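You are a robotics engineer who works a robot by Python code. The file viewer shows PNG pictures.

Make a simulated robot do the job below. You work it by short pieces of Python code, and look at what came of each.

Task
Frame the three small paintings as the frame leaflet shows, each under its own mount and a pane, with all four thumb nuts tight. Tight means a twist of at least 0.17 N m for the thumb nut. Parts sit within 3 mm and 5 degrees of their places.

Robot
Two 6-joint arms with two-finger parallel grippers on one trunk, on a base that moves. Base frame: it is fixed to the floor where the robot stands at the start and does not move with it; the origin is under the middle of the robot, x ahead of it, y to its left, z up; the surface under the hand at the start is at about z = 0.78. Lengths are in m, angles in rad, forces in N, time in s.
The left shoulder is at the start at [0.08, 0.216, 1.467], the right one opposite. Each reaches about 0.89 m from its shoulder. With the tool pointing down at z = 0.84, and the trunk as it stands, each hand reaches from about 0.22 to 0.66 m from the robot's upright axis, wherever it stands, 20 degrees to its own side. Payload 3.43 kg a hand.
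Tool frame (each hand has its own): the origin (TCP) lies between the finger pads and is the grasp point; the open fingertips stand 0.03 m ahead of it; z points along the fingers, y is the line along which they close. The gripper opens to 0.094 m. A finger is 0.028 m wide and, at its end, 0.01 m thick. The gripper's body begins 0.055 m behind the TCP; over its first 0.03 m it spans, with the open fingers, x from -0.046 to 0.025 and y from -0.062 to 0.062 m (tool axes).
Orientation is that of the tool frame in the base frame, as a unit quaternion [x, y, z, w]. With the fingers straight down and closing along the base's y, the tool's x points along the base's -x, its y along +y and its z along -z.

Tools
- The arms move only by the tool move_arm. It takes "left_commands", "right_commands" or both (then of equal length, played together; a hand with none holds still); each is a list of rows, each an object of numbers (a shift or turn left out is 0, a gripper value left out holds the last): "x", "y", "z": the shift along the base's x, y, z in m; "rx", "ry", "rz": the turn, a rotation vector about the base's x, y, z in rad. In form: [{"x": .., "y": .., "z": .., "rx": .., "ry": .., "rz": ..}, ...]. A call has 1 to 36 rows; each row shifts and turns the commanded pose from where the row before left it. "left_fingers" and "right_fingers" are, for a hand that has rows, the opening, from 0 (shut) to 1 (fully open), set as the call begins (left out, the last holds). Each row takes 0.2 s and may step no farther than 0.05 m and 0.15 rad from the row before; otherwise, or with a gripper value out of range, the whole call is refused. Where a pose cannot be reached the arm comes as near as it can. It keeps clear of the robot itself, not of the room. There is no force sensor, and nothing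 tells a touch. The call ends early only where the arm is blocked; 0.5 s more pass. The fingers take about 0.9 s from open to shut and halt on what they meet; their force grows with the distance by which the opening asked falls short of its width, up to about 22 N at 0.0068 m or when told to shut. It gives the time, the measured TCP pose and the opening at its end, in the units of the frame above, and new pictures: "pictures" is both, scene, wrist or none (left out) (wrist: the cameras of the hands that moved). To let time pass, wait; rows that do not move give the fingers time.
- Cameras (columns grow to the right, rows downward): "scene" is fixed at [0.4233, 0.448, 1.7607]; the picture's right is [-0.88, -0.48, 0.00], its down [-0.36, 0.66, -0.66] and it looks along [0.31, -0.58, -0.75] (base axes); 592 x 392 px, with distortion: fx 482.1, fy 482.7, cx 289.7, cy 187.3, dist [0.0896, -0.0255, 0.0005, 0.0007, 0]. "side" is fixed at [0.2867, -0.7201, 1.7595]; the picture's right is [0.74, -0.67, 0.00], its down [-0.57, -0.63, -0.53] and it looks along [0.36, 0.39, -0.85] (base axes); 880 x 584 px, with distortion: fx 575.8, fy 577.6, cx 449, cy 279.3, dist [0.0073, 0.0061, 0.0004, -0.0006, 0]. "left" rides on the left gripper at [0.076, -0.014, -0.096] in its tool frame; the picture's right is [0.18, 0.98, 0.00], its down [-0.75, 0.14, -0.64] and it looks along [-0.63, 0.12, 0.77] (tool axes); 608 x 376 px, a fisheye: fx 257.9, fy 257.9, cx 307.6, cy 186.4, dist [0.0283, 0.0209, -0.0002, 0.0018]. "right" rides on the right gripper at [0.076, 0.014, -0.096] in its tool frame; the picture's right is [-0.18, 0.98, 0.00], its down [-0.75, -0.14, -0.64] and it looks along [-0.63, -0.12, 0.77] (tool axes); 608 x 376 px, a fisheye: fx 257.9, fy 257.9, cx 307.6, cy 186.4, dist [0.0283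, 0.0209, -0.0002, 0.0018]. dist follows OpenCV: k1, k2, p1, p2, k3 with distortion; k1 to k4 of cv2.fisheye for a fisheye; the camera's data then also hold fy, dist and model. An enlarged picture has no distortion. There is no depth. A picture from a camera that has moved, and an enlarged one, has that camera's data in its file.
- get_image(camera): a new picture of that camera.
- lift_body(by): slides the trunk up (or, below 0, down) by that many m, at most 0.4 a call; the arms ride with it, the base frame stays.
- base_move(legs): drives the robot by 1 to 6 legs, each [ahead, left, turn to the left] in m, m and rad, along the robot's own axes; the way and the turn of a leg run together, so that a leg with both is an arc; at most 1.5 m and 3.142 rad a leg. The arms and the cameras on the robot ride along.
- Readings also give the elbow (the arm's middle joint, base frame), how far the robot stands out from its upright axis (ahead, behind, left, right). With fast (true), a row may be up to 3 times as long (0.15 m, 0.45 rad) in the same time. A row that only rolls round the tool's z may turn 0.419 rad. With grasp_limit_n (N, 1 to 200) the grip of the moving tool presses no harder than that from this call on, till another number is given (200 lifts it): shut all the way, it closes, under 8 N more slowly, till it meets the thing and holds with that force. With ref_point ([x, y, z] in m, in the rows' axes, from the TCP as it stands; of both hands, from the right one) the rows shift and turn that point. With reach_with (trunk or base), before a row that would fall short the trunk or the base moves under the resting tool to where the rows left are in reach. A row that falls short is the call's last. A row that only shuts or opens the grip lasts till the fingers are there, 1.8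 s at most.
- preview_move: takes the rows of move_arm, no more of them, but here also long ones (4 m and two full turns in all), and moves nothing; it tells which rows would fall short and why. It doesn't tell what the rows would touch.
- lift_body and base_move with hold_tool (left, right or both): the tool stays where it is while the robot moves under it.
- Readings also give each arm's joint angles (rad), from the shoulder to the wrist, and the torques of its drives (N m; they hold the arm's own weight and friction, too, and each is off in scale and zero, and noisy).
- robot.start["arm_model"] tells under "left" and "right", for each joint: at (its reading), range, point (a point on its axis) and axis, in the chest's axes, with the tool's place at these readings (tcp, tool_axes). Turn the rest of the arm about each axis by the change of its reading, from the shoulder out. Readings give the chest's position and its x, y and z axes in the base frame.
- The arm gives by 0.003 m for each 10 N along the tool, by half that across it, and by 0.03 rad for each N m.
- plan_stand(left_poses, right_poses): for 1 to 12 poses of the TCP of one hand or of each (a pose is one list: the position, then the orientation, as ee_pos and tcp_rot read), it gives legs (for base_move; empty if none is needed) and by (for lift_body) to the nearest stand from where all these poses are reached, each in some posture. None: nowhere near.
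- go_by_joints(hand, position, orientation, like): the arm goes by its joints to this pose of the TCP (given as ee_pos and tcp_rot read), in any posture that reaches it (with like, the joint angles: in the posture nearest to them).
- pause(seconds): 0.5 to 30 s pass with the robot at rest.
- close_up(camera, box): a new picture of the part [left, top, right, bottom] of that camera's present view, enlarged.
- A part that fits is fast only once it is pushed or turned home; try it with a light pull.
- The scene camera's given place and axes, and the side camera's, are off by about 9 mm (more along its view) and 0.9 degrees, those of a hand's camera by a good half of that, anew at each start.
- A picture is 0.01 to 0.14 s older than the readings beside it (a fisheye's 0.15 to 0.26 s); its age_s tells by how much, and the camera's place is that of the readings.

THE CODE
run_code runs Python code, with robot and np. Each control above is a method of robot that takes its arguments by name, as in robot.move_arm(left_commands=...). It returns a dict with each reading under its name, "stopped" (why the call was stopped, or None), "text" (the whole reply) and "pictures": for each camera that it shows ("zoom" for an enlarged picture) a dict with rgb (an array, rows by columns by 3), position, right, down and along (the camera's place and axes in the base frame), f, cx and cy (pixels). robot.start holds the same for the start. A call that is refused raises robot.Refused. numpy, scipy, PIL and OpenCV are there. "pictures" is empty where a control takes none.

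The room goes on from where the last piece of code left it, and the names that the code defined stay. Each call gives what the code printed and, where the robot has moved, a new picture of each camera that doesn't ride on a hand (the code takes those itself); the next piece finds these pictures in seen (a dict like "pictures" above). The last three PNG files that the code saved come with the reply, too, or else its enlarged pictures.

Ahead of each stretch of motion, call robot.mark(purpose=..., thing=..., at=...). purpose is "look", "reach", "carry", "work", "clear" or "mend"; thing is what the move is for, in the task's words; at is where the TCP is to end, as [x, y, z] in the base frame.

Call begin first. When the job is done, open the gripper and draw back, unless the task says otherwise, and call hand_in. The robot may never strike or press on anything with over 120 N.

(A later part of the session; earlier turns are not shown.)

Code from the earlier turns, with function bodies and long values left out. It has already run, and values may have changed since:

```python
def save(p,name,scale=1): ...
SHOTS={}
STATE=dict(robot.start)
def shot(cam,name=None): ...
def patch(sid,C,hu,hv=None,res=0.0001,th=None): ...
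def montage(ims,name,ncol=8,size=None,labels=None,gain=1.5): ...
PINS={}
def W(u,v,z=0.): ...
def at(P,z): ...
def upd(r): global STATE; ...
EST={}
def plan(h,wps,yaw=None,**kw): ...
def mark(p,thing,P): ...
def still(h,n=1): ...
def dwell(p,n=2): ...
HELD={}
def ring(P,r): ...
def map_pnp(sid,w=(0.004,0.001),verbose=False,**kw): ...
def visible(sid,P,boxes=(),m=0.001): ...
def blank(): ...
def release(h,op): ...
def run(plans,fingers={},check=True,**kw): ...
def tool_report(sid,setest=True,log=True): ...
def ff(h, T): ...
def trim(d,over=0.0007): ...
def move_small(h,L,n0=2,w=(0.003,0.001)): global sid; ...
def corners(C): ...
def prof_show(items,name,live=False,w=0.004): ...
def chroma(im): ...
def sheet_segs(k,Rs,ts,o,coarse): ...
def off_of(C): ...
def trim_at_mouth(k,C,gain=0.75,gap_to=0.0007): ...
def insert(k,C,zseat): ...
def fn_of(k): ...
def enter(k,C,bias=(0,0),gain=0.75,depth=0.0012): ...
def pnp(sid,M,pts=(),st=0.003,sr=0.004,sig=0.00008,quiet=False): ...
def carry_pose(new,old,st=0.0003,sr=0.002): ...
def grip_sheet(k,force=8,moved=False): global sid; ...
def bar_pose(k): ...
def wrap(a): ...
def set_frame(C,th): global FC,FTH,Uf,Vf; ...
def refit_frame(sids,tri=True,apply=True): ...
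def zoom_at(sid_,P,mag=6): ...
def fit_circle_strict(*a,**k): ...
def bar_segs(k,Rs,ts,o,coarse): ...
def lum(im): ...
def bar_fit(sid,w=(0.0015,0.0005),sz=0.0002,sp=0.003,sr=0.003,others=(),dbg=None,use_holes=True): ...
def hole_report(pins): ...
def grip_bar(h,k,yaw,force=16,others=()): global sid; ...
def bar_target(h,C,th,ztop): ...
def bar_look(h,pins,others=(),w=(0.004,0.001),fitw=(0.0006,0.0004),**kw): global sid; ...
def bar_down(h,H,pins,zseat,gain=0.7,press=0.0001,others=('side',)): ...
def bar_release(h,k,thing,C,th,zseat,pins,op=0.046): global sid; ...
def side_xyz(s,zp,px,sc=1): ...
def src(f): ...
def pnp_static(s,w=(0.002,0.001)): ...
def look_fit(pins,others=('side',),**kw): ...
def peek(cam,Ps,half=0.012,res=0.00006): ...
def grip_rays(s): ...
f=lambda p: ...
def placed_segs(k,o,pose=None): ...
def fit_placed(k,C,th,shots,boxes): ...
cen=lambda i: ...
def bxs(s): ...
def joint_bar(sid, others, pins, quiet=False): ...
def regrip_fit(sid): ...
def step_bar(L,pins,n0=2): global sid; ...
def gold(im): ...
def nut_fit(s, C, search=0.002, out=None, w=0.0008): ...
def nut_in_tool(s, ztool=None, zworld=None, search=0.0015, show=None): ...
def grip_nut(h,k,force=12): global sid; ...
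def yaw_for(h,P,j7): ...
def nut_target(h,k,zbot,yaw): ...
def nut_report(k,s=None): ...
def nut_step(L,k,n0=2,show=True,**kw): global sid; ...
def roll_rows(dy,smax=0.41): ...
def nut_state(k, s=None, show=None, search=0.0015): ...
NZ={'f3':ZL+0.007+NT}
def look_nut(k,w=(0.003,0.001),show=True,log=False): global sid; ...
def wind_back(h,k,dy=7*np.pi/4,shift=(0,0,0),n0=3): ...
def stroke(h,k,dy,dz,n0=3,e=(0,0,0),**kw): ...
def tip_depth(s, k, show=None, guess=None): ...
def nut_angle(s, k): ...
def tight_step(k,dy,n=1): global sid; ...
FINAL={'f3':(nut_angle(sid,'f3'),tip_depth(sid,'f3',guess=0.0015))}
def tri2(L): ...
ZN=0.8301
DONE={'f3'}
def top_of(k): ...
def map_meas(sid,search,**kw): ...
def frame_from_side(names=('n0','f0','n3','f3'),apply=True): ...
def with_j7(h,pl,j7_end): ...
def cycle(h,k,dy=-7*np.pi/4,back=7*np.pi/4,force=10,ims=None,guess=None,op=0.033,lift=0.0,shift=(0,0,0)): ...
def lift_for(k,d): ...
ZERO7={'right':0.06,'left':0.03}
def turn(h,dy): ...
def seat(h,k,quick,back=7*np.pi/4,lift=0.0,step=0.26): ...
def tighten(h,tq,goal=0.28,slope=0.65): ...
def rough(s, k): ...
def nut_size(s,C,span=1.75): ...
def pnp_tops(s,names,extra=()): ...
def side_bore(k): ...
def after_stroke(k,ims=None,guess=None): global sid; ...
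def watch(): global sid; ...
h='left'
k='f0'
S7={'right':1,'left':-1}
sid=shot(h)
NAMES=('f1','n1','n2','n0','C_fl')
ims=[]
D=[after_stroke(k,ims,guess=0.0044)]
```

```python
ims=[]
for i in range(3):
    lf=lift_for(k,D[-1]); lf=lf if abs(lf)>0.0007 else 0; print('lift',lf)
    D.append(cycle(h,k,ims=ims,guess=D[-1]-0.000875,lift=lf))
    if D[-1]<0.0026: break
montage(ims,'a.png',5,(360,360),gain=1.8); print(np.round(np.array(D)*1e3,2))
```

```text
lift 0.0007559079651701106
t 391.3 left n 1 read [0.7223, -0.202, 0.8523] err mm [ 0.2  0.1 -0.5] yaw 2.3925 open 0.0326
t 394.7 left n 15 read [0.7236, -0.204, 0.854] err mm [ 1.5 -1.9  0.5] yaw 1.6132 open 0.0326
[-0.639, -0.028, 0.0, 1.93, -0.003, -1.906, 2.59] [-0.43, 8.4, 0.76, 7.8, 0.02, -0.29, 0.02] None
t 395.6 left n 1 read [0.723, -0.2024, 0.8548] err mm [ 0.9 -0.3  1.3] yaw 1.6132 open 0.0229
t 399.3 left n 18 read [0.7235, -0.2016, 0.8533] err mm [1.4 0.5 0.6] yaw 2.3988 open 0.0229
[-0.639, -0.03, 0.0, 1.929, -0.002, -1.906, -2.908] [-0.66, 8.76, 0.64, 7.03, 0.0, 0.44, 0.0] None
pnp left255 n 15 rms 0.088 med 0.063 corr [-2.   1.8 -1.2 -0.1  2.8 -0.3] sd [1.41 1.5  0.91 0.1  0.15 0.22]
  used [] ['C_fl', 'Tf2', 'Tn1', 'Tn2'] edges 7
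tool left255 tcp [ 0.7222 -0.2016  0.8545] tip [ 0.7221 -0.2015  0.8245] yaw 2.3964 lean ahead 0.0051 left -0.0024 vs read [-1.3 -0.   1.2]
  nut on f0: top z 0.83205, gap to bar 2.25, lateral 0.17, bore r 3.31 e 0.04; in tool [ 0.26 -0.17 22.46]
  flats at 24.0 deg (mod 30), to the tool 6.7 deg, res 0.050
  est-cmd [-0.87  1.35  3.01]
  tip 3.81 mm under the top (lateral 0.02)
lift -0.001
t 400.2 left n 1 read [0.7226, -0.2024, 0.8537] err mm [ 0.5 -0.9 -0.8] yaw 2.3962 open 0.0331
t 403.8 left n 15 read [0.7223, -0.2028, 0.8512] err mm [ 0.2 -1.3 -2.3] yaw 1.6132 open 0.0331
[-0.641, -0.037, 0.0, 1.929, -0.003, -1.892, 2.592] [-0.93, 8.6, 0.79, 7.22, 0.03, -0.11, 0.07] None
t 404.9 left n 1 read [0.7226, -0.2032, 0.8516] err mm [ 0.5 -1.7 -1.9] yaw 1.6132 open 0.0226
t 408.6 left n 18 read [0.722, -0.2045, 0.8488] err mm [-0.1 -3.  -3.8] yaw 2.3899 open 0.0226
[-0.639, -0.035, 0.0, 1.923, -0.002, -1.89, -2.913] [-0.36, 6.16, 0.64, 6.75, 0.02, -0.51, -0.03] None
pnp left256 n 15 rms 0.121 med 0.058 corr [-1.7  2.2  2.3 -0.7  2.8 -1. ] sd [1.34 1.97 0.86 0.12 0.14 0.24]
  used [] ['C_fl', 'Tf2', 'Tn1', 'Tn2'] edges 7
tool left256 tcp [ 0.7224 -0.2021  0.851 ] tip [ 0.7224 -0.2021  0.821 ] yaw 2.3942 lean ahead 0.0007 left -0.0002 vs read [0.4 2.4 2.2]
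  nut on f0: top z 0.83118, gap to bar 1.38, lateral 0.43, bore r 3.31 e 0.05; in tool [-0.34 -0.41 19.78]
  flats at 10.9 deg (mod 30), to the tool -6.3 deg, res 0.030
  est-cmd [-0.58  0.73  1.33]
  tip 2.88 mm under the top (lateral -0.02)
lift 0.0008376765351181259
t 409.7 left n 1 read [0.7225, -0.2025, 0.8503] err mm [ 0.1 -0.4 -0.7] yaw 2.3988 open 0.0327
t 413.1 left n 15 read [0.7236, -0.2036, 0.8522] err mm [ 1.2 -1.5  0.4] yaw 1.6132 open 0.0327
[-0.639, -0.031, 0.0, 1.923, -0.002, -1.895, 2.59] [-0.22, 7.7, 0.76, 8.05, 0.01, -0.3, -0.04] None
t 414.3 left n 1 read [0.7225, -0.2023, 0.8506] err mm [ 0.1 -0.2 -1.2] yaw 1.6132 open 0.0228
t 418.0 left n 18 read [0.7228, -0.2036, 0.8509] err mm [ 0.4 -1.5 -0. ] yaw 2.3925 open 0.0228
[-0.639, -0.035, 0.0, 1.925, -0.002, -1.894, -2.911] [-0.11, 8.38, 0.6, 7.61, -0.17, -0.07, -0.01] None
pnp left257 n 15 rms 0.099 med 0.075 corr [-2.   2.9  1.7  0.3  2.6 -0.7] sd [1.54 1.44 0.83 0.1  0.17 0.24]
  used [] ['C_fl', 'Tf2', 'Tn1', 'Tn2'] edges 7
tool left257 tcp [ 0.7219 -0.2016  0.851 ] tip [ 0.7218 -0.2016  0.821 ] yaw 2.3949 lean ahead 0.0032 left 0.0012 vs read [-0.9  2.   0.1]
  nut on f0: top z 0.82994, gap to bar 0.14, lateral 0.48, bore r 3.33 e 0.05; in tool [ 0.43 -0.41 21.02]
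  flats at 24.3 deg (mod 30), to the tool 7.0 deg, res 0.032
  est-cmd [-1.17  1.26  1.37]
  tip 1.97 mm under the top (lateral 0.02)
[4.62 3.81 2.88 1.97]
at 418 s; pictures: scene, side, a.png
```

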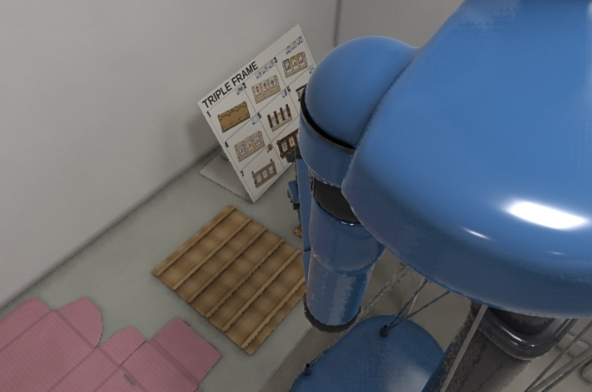

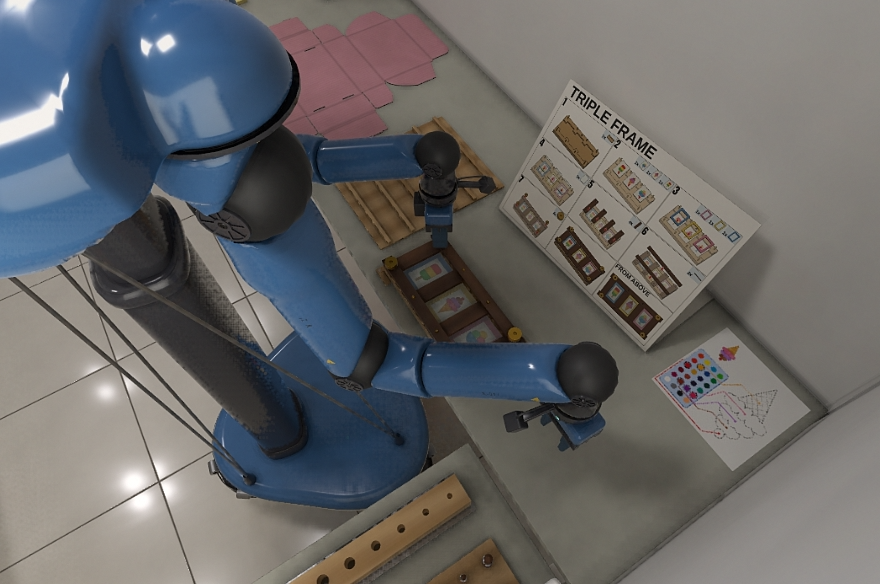

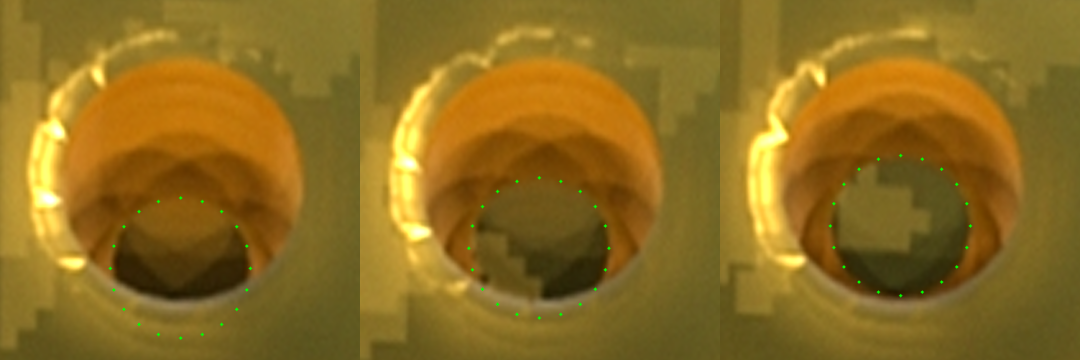

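```python
def turn(h,dy):
    n=int(np.ceil(abs(dy)/0.14)) if abs(dy)<0.3 else None
    w=np.full(n,dy/n) if n else roll_rows(dy)
    r=run({h:dwell((np.zeros((len(w),3)),w),1)},check=False); tq=S7[h]*(r[h+'_joint torques'][6]-ZERO7[h])
    print('    turn %.2f  j7 %.3f  twist %.2f N m  opening %.4f'%(dy,r[h+'_joint angles'][6],tq,r[h+'_opening']),r[h+'_joint torques']); return tq
def seat(h,k,quick,back=7*np.pi/4,lift=0.0,step=0.26):
    release(h,0.033); wind_back(h,k,back,shift=(0,0,lift),n0=0)
    r=run({h:still(h)},{h:0.0},grasp_limit_n=200); print(r[h+'_joint angles'],r[h+'_joint torques'])
    tq=turn(h,-quick); n=0
    while tq<0.07 and n<6 and STATE[h+'_opening']<0.0232: tq=turn(h,-step); n+=1
    return tq
tq=seat(h,k,np.radians(135),lift=-0.0005,step=0.28)
if tq>=0.07 and tq<0.27: tq=tighten(h,tq,goal=0.28,slope=0.45)
sid=shot(h); zoom_at(sid,at(PINS[k],ZN)); NZ[k]=ZN; rough(sid,k); nut_angle(sid,k); ims=[]; tip_depth(sid,k,ims,guess=0.0016); montage(ims,'a.png',gain=1.8)
```

```text
t 419.0 left n 1 read [0.7229, -0.2037, 0.8507] err mm [ 1.1 -2.1 -0.3] yaw 2.3925 open 0.0328
t 422.4 left n 15 read [0.723, -0.2028, 0.8505] err mm [ 1.2 -1.2  0. ] yaw 1.6132 open 0.0328
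[-0.639, -0.033, 0.0, 1.92, -0.003, -1.892, 2.59] [-0.48, 8.17, 0.82, 7.32, 0.02, -0.1, 0.03] None
t 423.1 left n 1 read [0.722, -0.2044, 0.8507] err mm [ 0.2 -2.8  0.2] yaw 1.6104 open 0.0224
[-0.639, -0.033, 0.0, 1.922, -0.002, -1.895, 2.592] [-1.18, 7.86, 0.64, 7.74, 0.07, 0.03, 0.09]
t 424.9 left n 8 read [0.7223, -0.2047, 0.8503] err mm [ 0.5 -3.1 -0.2] yaw -0.7410 open 0.0225
    turn -2.36  j7 0.236  twist 0.07 N m  opening 0.0225 [-0.47, 8.23, 0.6, 7.14, -0.04, -0.25, -0.05]
t 425.7 left n 3 read [0.7222, -0.2048, 0.8503] err mm [ 0.4 -3.2 -0.2] yaw -1.0222 open 0.0225
    turn -0.28  j7 -0.044  twist 0.10 N m  opening 0.0225 [-0.64, 8.19, 0.87, 7.39, 0.03, -0.17, -0.08]
t 426.4 left n 3 read [0.722, -0.2046, 0.8503] err mm [ 0.2 -3.  -0.2] yaw -1.2642 open 0.0225
    turn -0.24  j7 -0.283  twist 0.12 N m  opening 0.0225 [-0.27, 7.03, 0.68, 7.09, -0.07, -0.64, -0.1]
t 427.1 left n 3 read [0.7222, -0.2045, 0.8503] err mm [ 0.4 -2.9 -0.2] yaw -1.4986 open 0.0224
    turn -0.24  j7 -0.522  twist 0.30 N m  opening 0.0224 [0.23, 8.54, 0.58, 7.85, -0.4, -0.08, -0.28]
  flats at 27.6 deg (mod 30), to the tool -6.7 deg, res 0.022
  tip 1.51 mm under the top (lateral 0.02)
at 427 s; pictures: scene, side, a.png
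```

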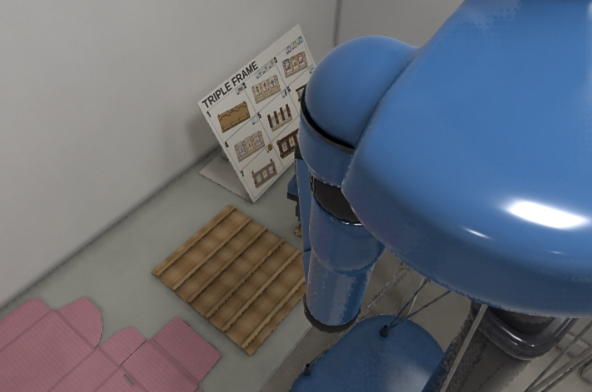

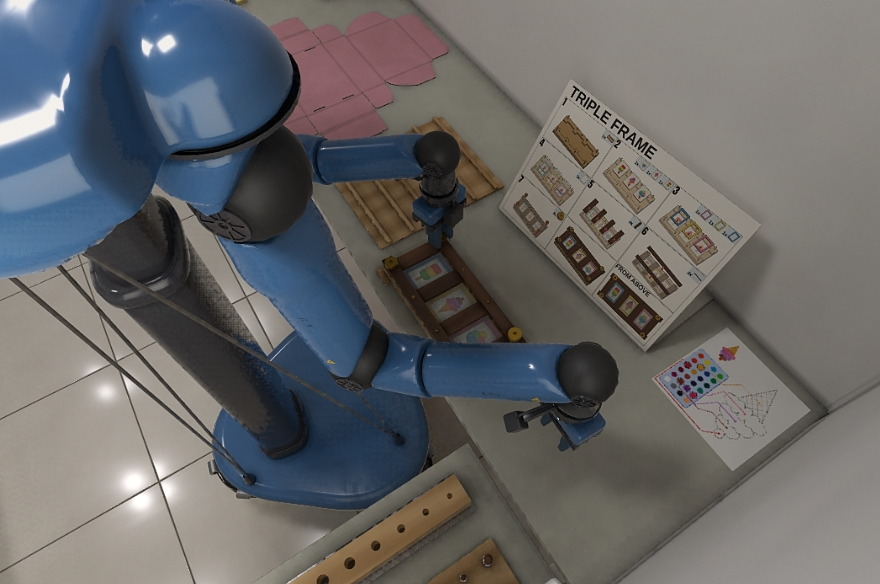

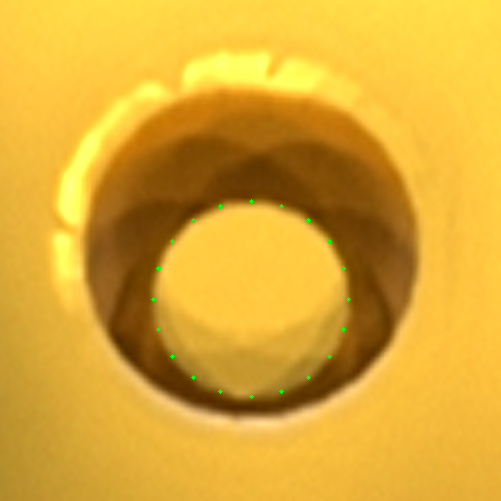

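```python
tq=turn(h,-0.06)
sid=shot(h); zoom_at(sid,at(PINS[k],ZN)); rough(sid,k); nut_angle(sid,k); blank()
```

```text
t 427.6 left n 2 read [0.7222, -0.2044, 0.8503] err mm [ 0.4 -2.8 -0.2] yaw -1.5538 open 0.0224
    turn -0.06  j7 -0.578  twist 0.32 N m  opening 0.0224 [-0.11, 9.33, 0.61, 8.0, -0.03, -0.23, -0.3]
  flats at 24.6 deg (mod 30), to the tool -6.4 deg, res 0.019
at 428 s; pictures: scene, side, z.png
```

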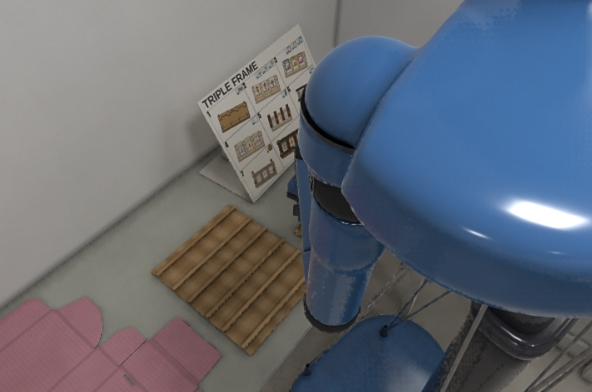

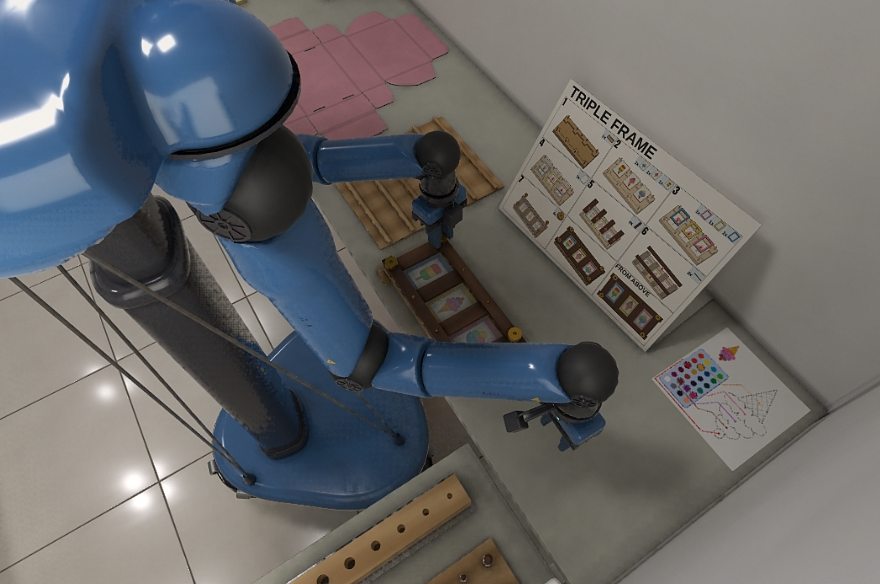

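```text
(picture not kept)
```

```python
j7a=STATE[h+'_joint angles'][6]
Tq=W(0.735,0.075,0.89)
mark('clear','thumb nut',Tq)
r=release(h,0.045); print(r[h+'_joint angles'],r[h+'_joint torques'],'wrist sprang',r[h+'_joint angles'][6]-j7a)
DONE.add('f0'); BUSY=None
sid=shot(h); map_pnp(sid,w=(0.004,0.001)); tool_report(sid,log=False); zoom_at(sid,at(PINS[k],ZN)); SHOTS[sid]['tiles']=SHOTS[sid]['tiles'][-1:]
FINAL[k]=(nut_angle(sid,k),tip_depth(sid,k,guess=0.0015))
p0=EST[h][0].copy(); Tq=W(0.735,0.075,0.882)
pl=dwell(plan(h,[at(p0,0.878),Tq],None,rad=[(0.014,0.035)],s0=0.008,s1=0.006),1)
r=run({h:pl},{h:0.08})
sl=shot('left'); save(SHOTS[sl]['pic'],'a.png',2)
z=robot.close_up(camera='side',box=[360,215,560,405]); save(z['pictures']['zoom'],'b.png',2)
print({k_:(round(np.degrees(v[0]),1),round(v[1]*1e3,2)) for k_,v in FINAL.items()})
```

```text
t 428.6 left n 1 read [0.7224, -0.2047, 0.8511] err mm [ 0.6 -3.1  0.6] yaw -1.5680 open 0.0455
[-0.635, -0.035, 0.0, 1.925, 0.003, -1.892, -0.588] [-0.61, 8.38, 0.34, 7.37, 0.02, -0.26, -0.02] wrist sprang -0.010000000000000009
pnp left260 n 10 rms 0.198 med 0.033 corr [-1.6  2.  -0.5 -0.4  0.4 -0.2] sd [1.6  1.6  0.97 0.1  0.15 0.14]
  used [] ['C_fl', 'C_nl', 'Tf0', 'Tn0', 'Tn1'] edges 0
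tool left260 tcp [ 0.7229 -0.2023  0.8515] tip [ 0.7227 -0.2024  0.8215] yaw -1.5646 lean ahead 0.0013 left -0.0051 vs read [0.5 2.4 0.4]
  flats at 25.0 deg (mod 30), to the tool -5.4 deg, res 0.024
  tip 1.53 mm under the top (lateral 0.02)
t 430.4 left n 9 read [0.7359, -0.0639, 0.882] err mm [-0.2 -0.9  0. ] yaw -1.5680 open 0.0805
{'f3': (np.float64(3.4), np.float64(1.52)), 'n3': (np.float64(16.4), np.float64(1.53)), 'n0': (np.float64(2.6), np.float64(1.55)), 'f0': (np.float64(25.0), np.float64(1.53))}
at 430 s; pictures: scene, side, a.png, b.png
```

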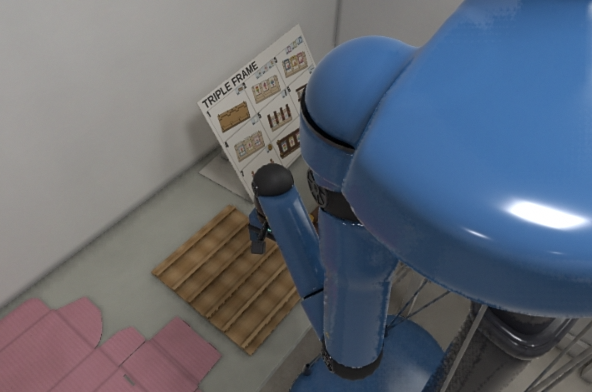

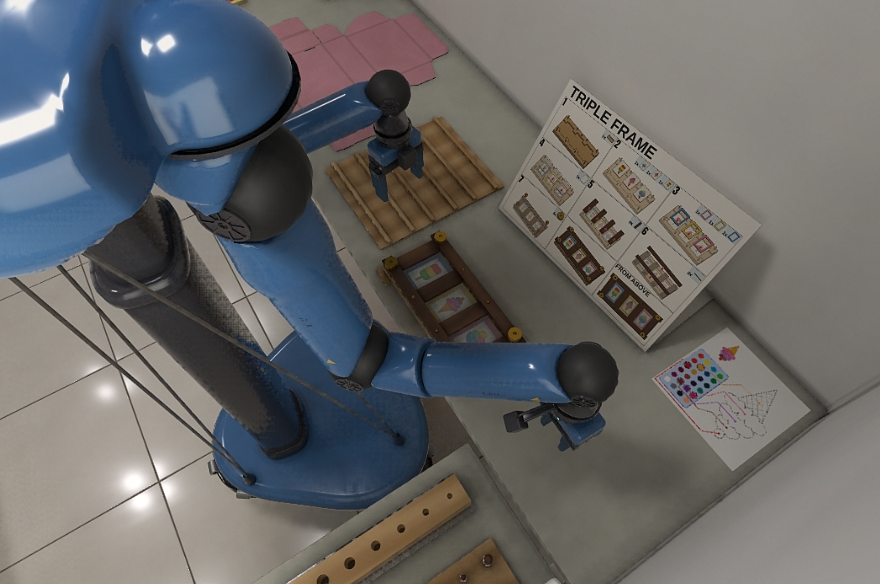

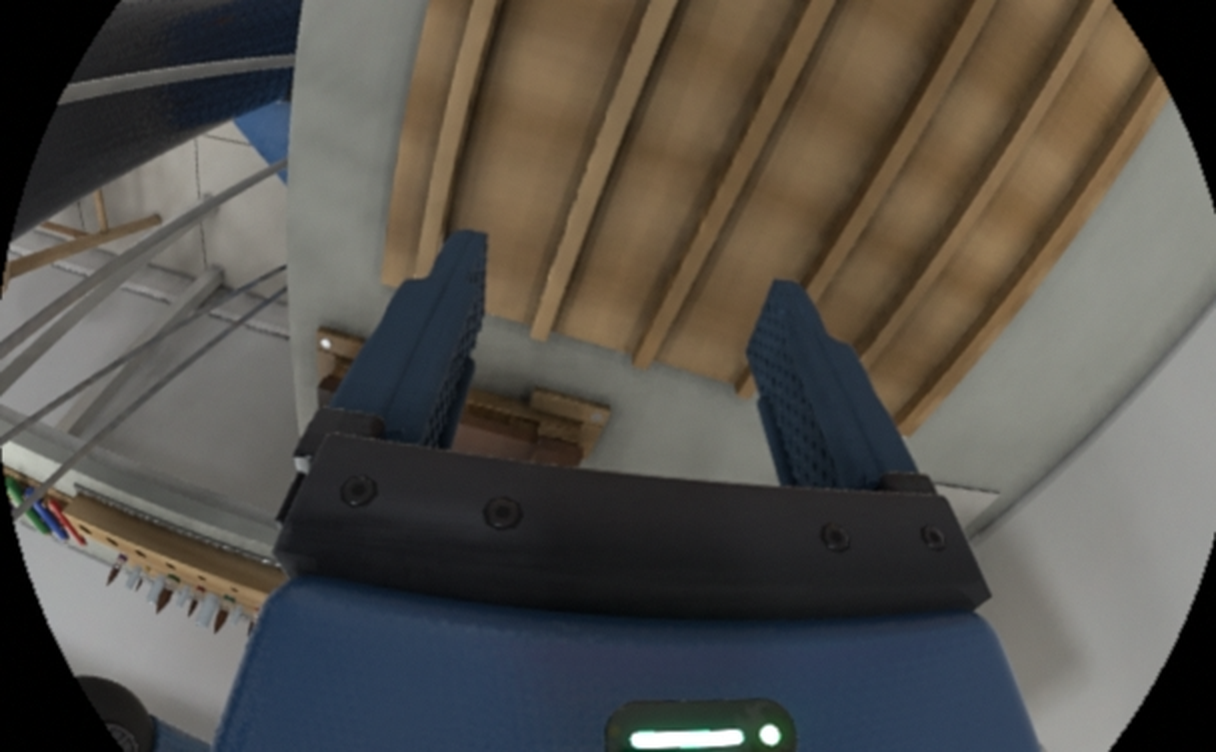

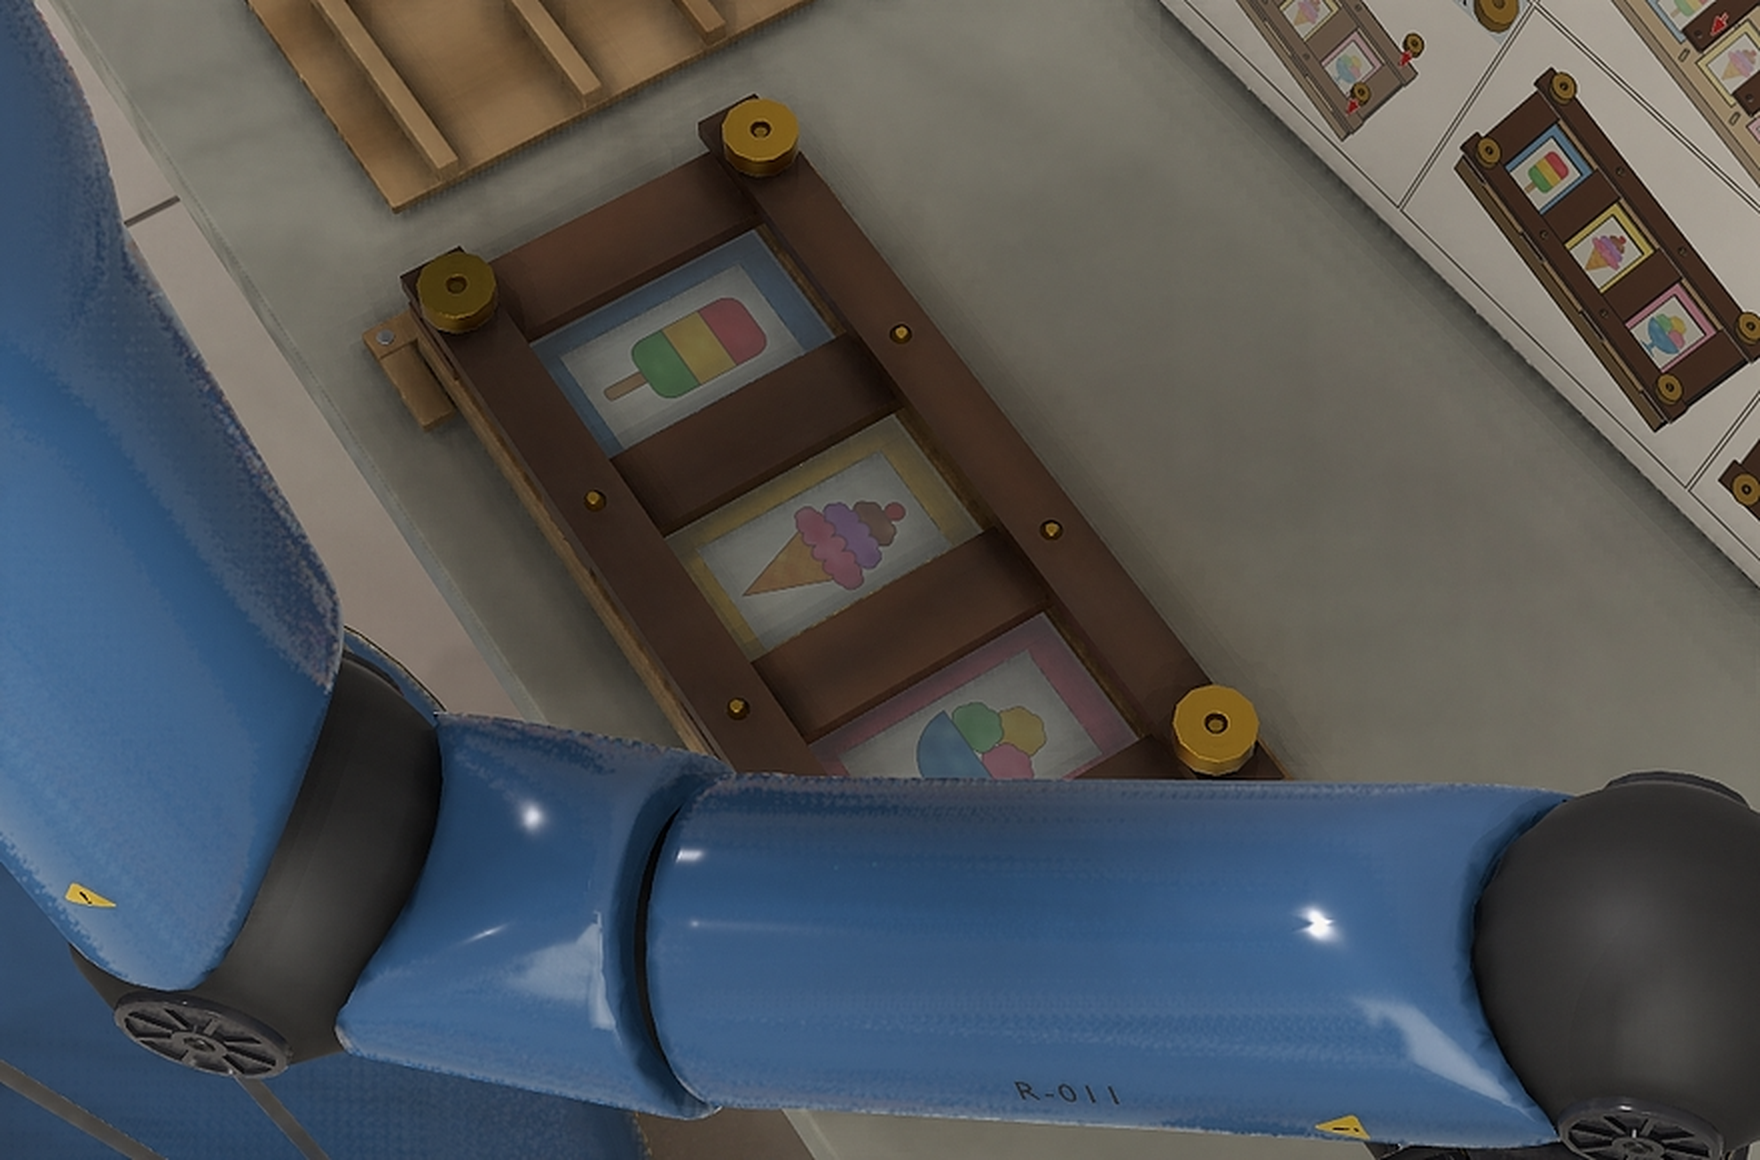

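```python
ss=frame_from_side(('f0','f1','n1','n2','f2','f3','n0')); ims=[]
for kk in('f3','n0','f0'):
    X,a_=nut_fit(ss,at(PINS[kk],ZN),search=0.001,out=ims); print('   ',kk,'flats now %.1f, when tightened %.1f'%(np.degrees(a_),np.degrees(FINAL[kk][0])))
sr=shot('right'); map_pnp(sr,w=(0.004,0.001))
for kk in('n3','f3'):
    if visible(sr,ring(at(PINS[kk],ZN),0.013)).all():
        X,a_=nut_fit(sr,at(PINS[kk],ZN),search=0.002,out=ims); print('   ',kk,'flats now %.1f, when tightened %.1f'%(np.degrees(a_),np.degrees(FINAL[kk][0])))
montage(ims,'a.png',4,gain=1.8)
save(SHOTS[sr]['pic'],'b.png',2)
z=robot.close_up(camera='side',box=[580,250,680,350]); save(z['pictures']['zoom'],'c.png',1)
```

```text
frame ['f0', 'f1', 'n1', 'n2', 'f2', 'f3', 'n0'] shift u -0.09 v -0.69 mm, turn -0.0005, res [-0.05  0.01 -0.11 -0.03  0.11 -0.05  0.12 -0.04 -0.05  0.05 -0.06  0.1   0.04 -0.04]
side262 centre shift [ 0.07 -0.09  0.  ] bore r 3.29 e 0.03 apothem 13.23 flat normal 0.019 off -1.49 0.46 res 0.107
    f3 flats now 1.1, when tightened 3.4
side262 centre shift [-0.03  0.05  0.  ] bore r 3.30 e 0.03 apothem 12.06 flat normal 0.022 off 0.17 0.47 res 0.137
    n0 flats now 1.2, when tightened 2.6
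side262 centre shift [0.05 0.   0.  ] bore r 3.28 e 0.04 apothem 13.18 flat normal 0.407 off -0.97 0.94 res 0.124
    f0 flats now 23.3, when tightened 25.0
pnp right263 n 4 rms 0.010 med 0.009 corr [-0.3 -0.7  0.3 -0.4  0.5  0.9] sd [2.3  2.04 2.44 0.54 0.51 0.45]
  used [] ['C_fr', 'Tf3'] edges 0
right263 centre shift [ 0.02 -0.01 -0.  ] bore r 3.21 e 0.05 apothem 11.92 flat normal 0.058 off -0.65 -0.12 res 0.043
    f3 flats now 3.4, when tightened 3.4
at 430 s; pictures: a.png, b.png, c.png
```

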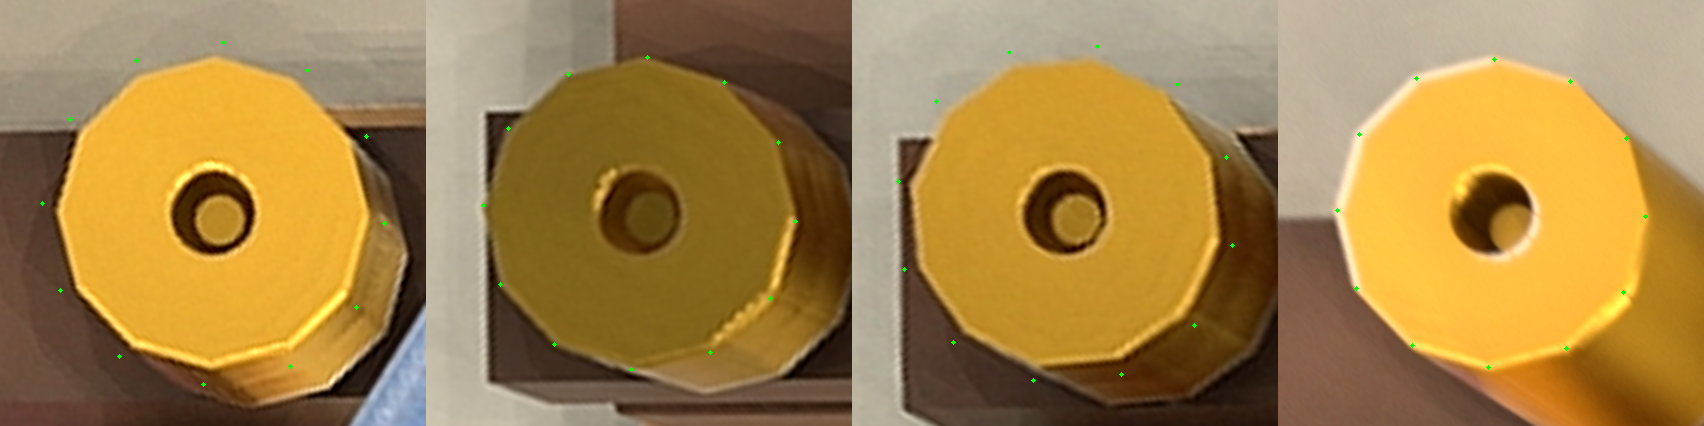

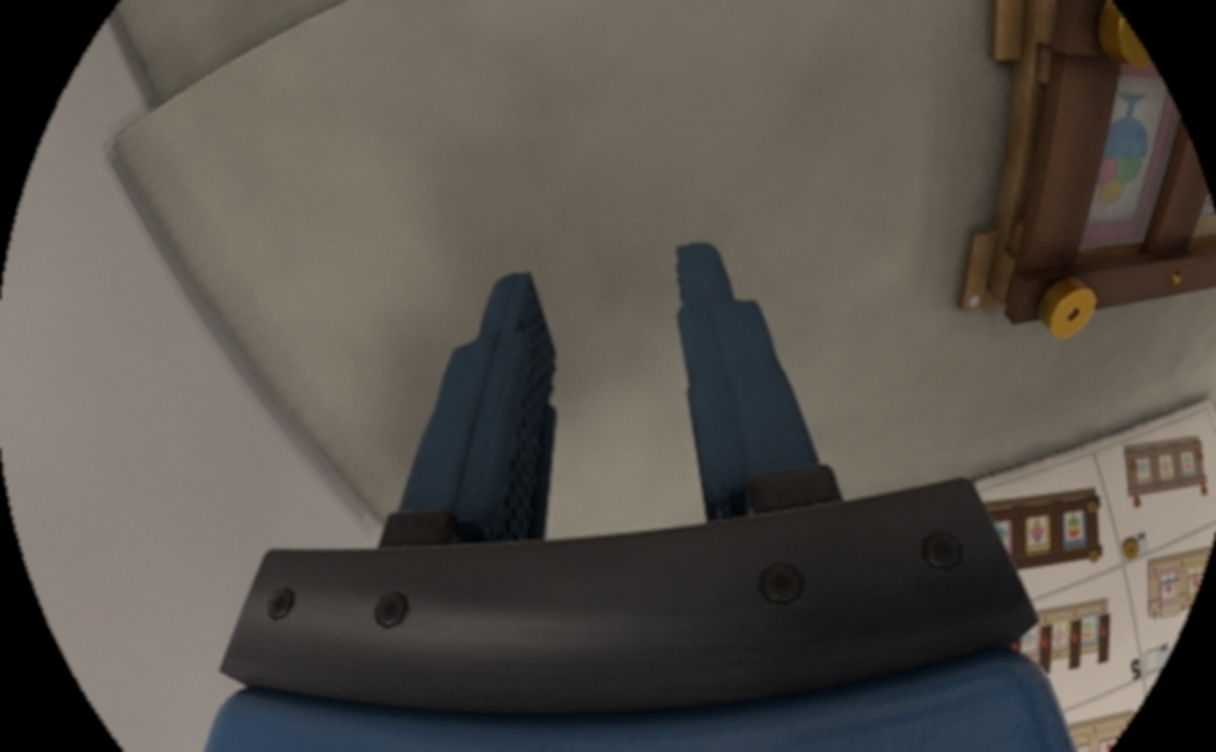

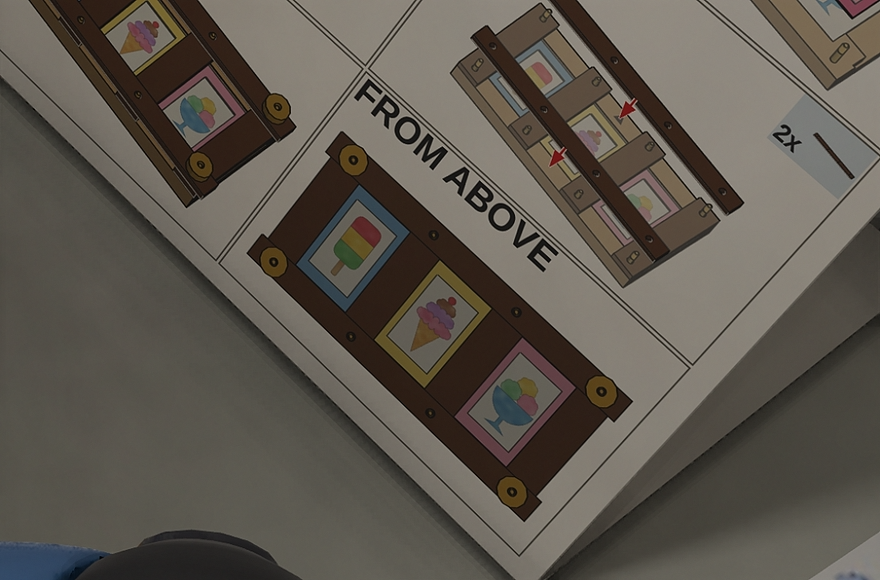

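```python
mark('clear','frame',EST['right'][0]+[0,0,0.1])
r=run({'right':still('right')},{'right':0.08})
r=upd(robot.lift_body(by=0.1)); print(r['left_ee_pos'],r['right_ee_pos'],r['left_opening'],r['right_opening'],r['stopped'])
z=robot.close_up(camera='side',box=[360,215,560,405]); save(z['pictures']['zoom'],'b.png',2)
```

```text
t 431.4 right n 1 read [0.5953, -0.6227, 0.8797] err mm [ 0.5 -1.3 -2.3] yaw -0.2003 open 0.0799
[0.7367, -0.0646, 0.9796] [0.5957, -0.6232, 0.9798] 0.0805 0.0799 None
at 433 s; pictures: scene, side, b.png
```

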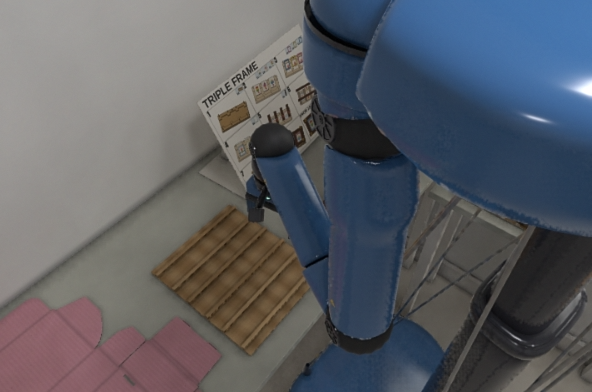

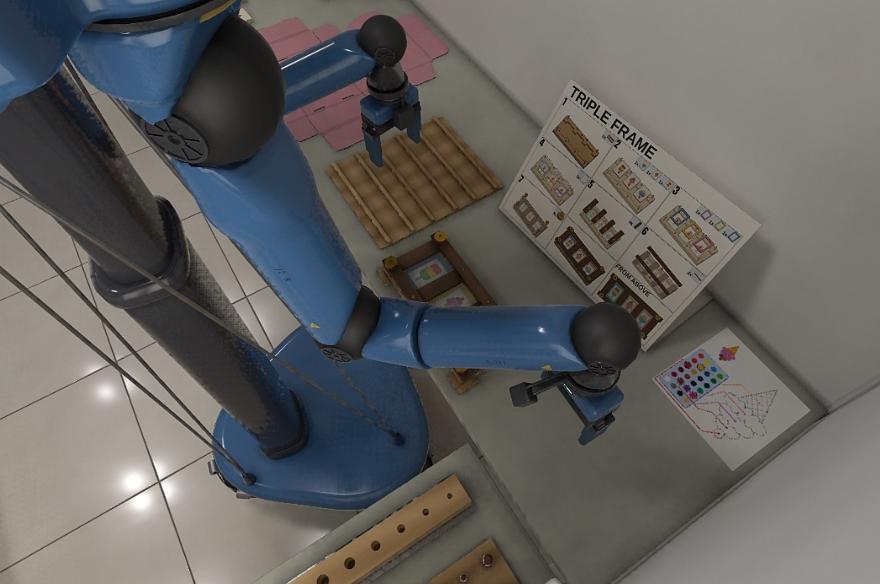

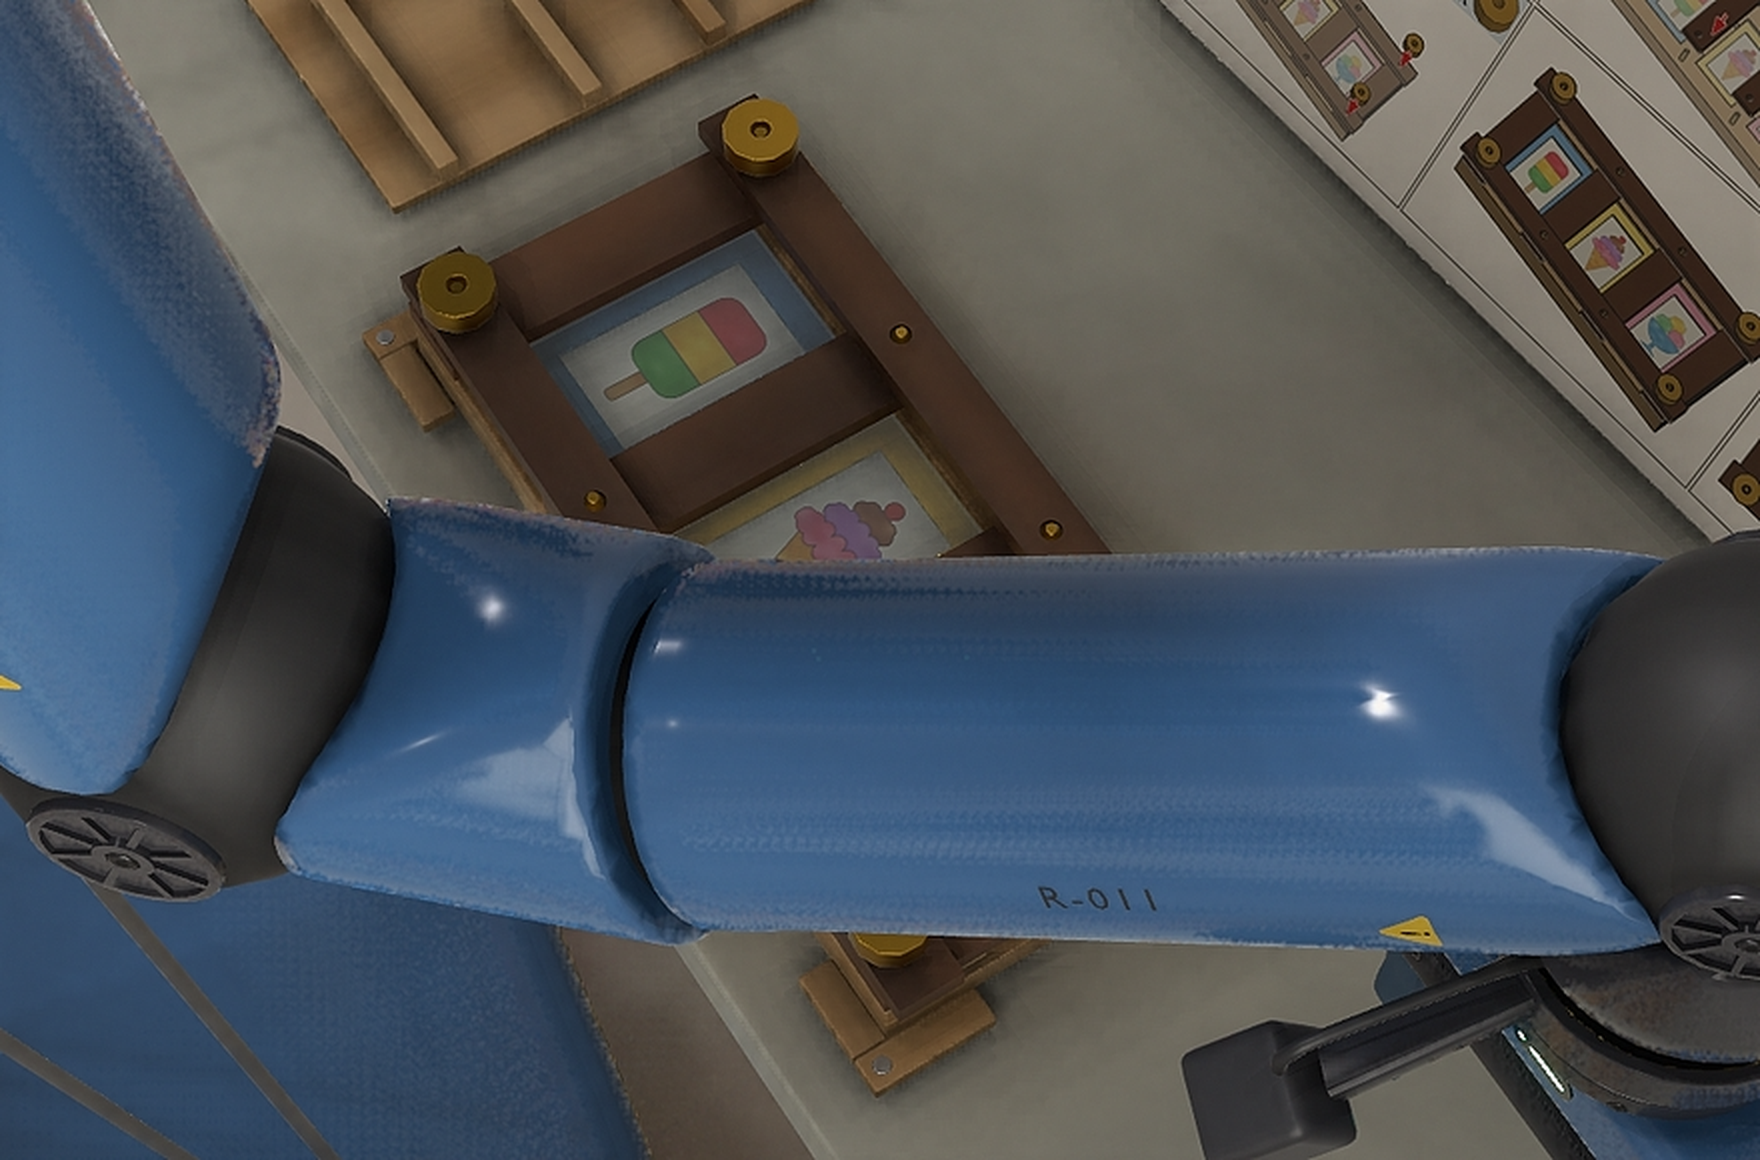

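Request:
hand_in()

```text
Handed in.
```

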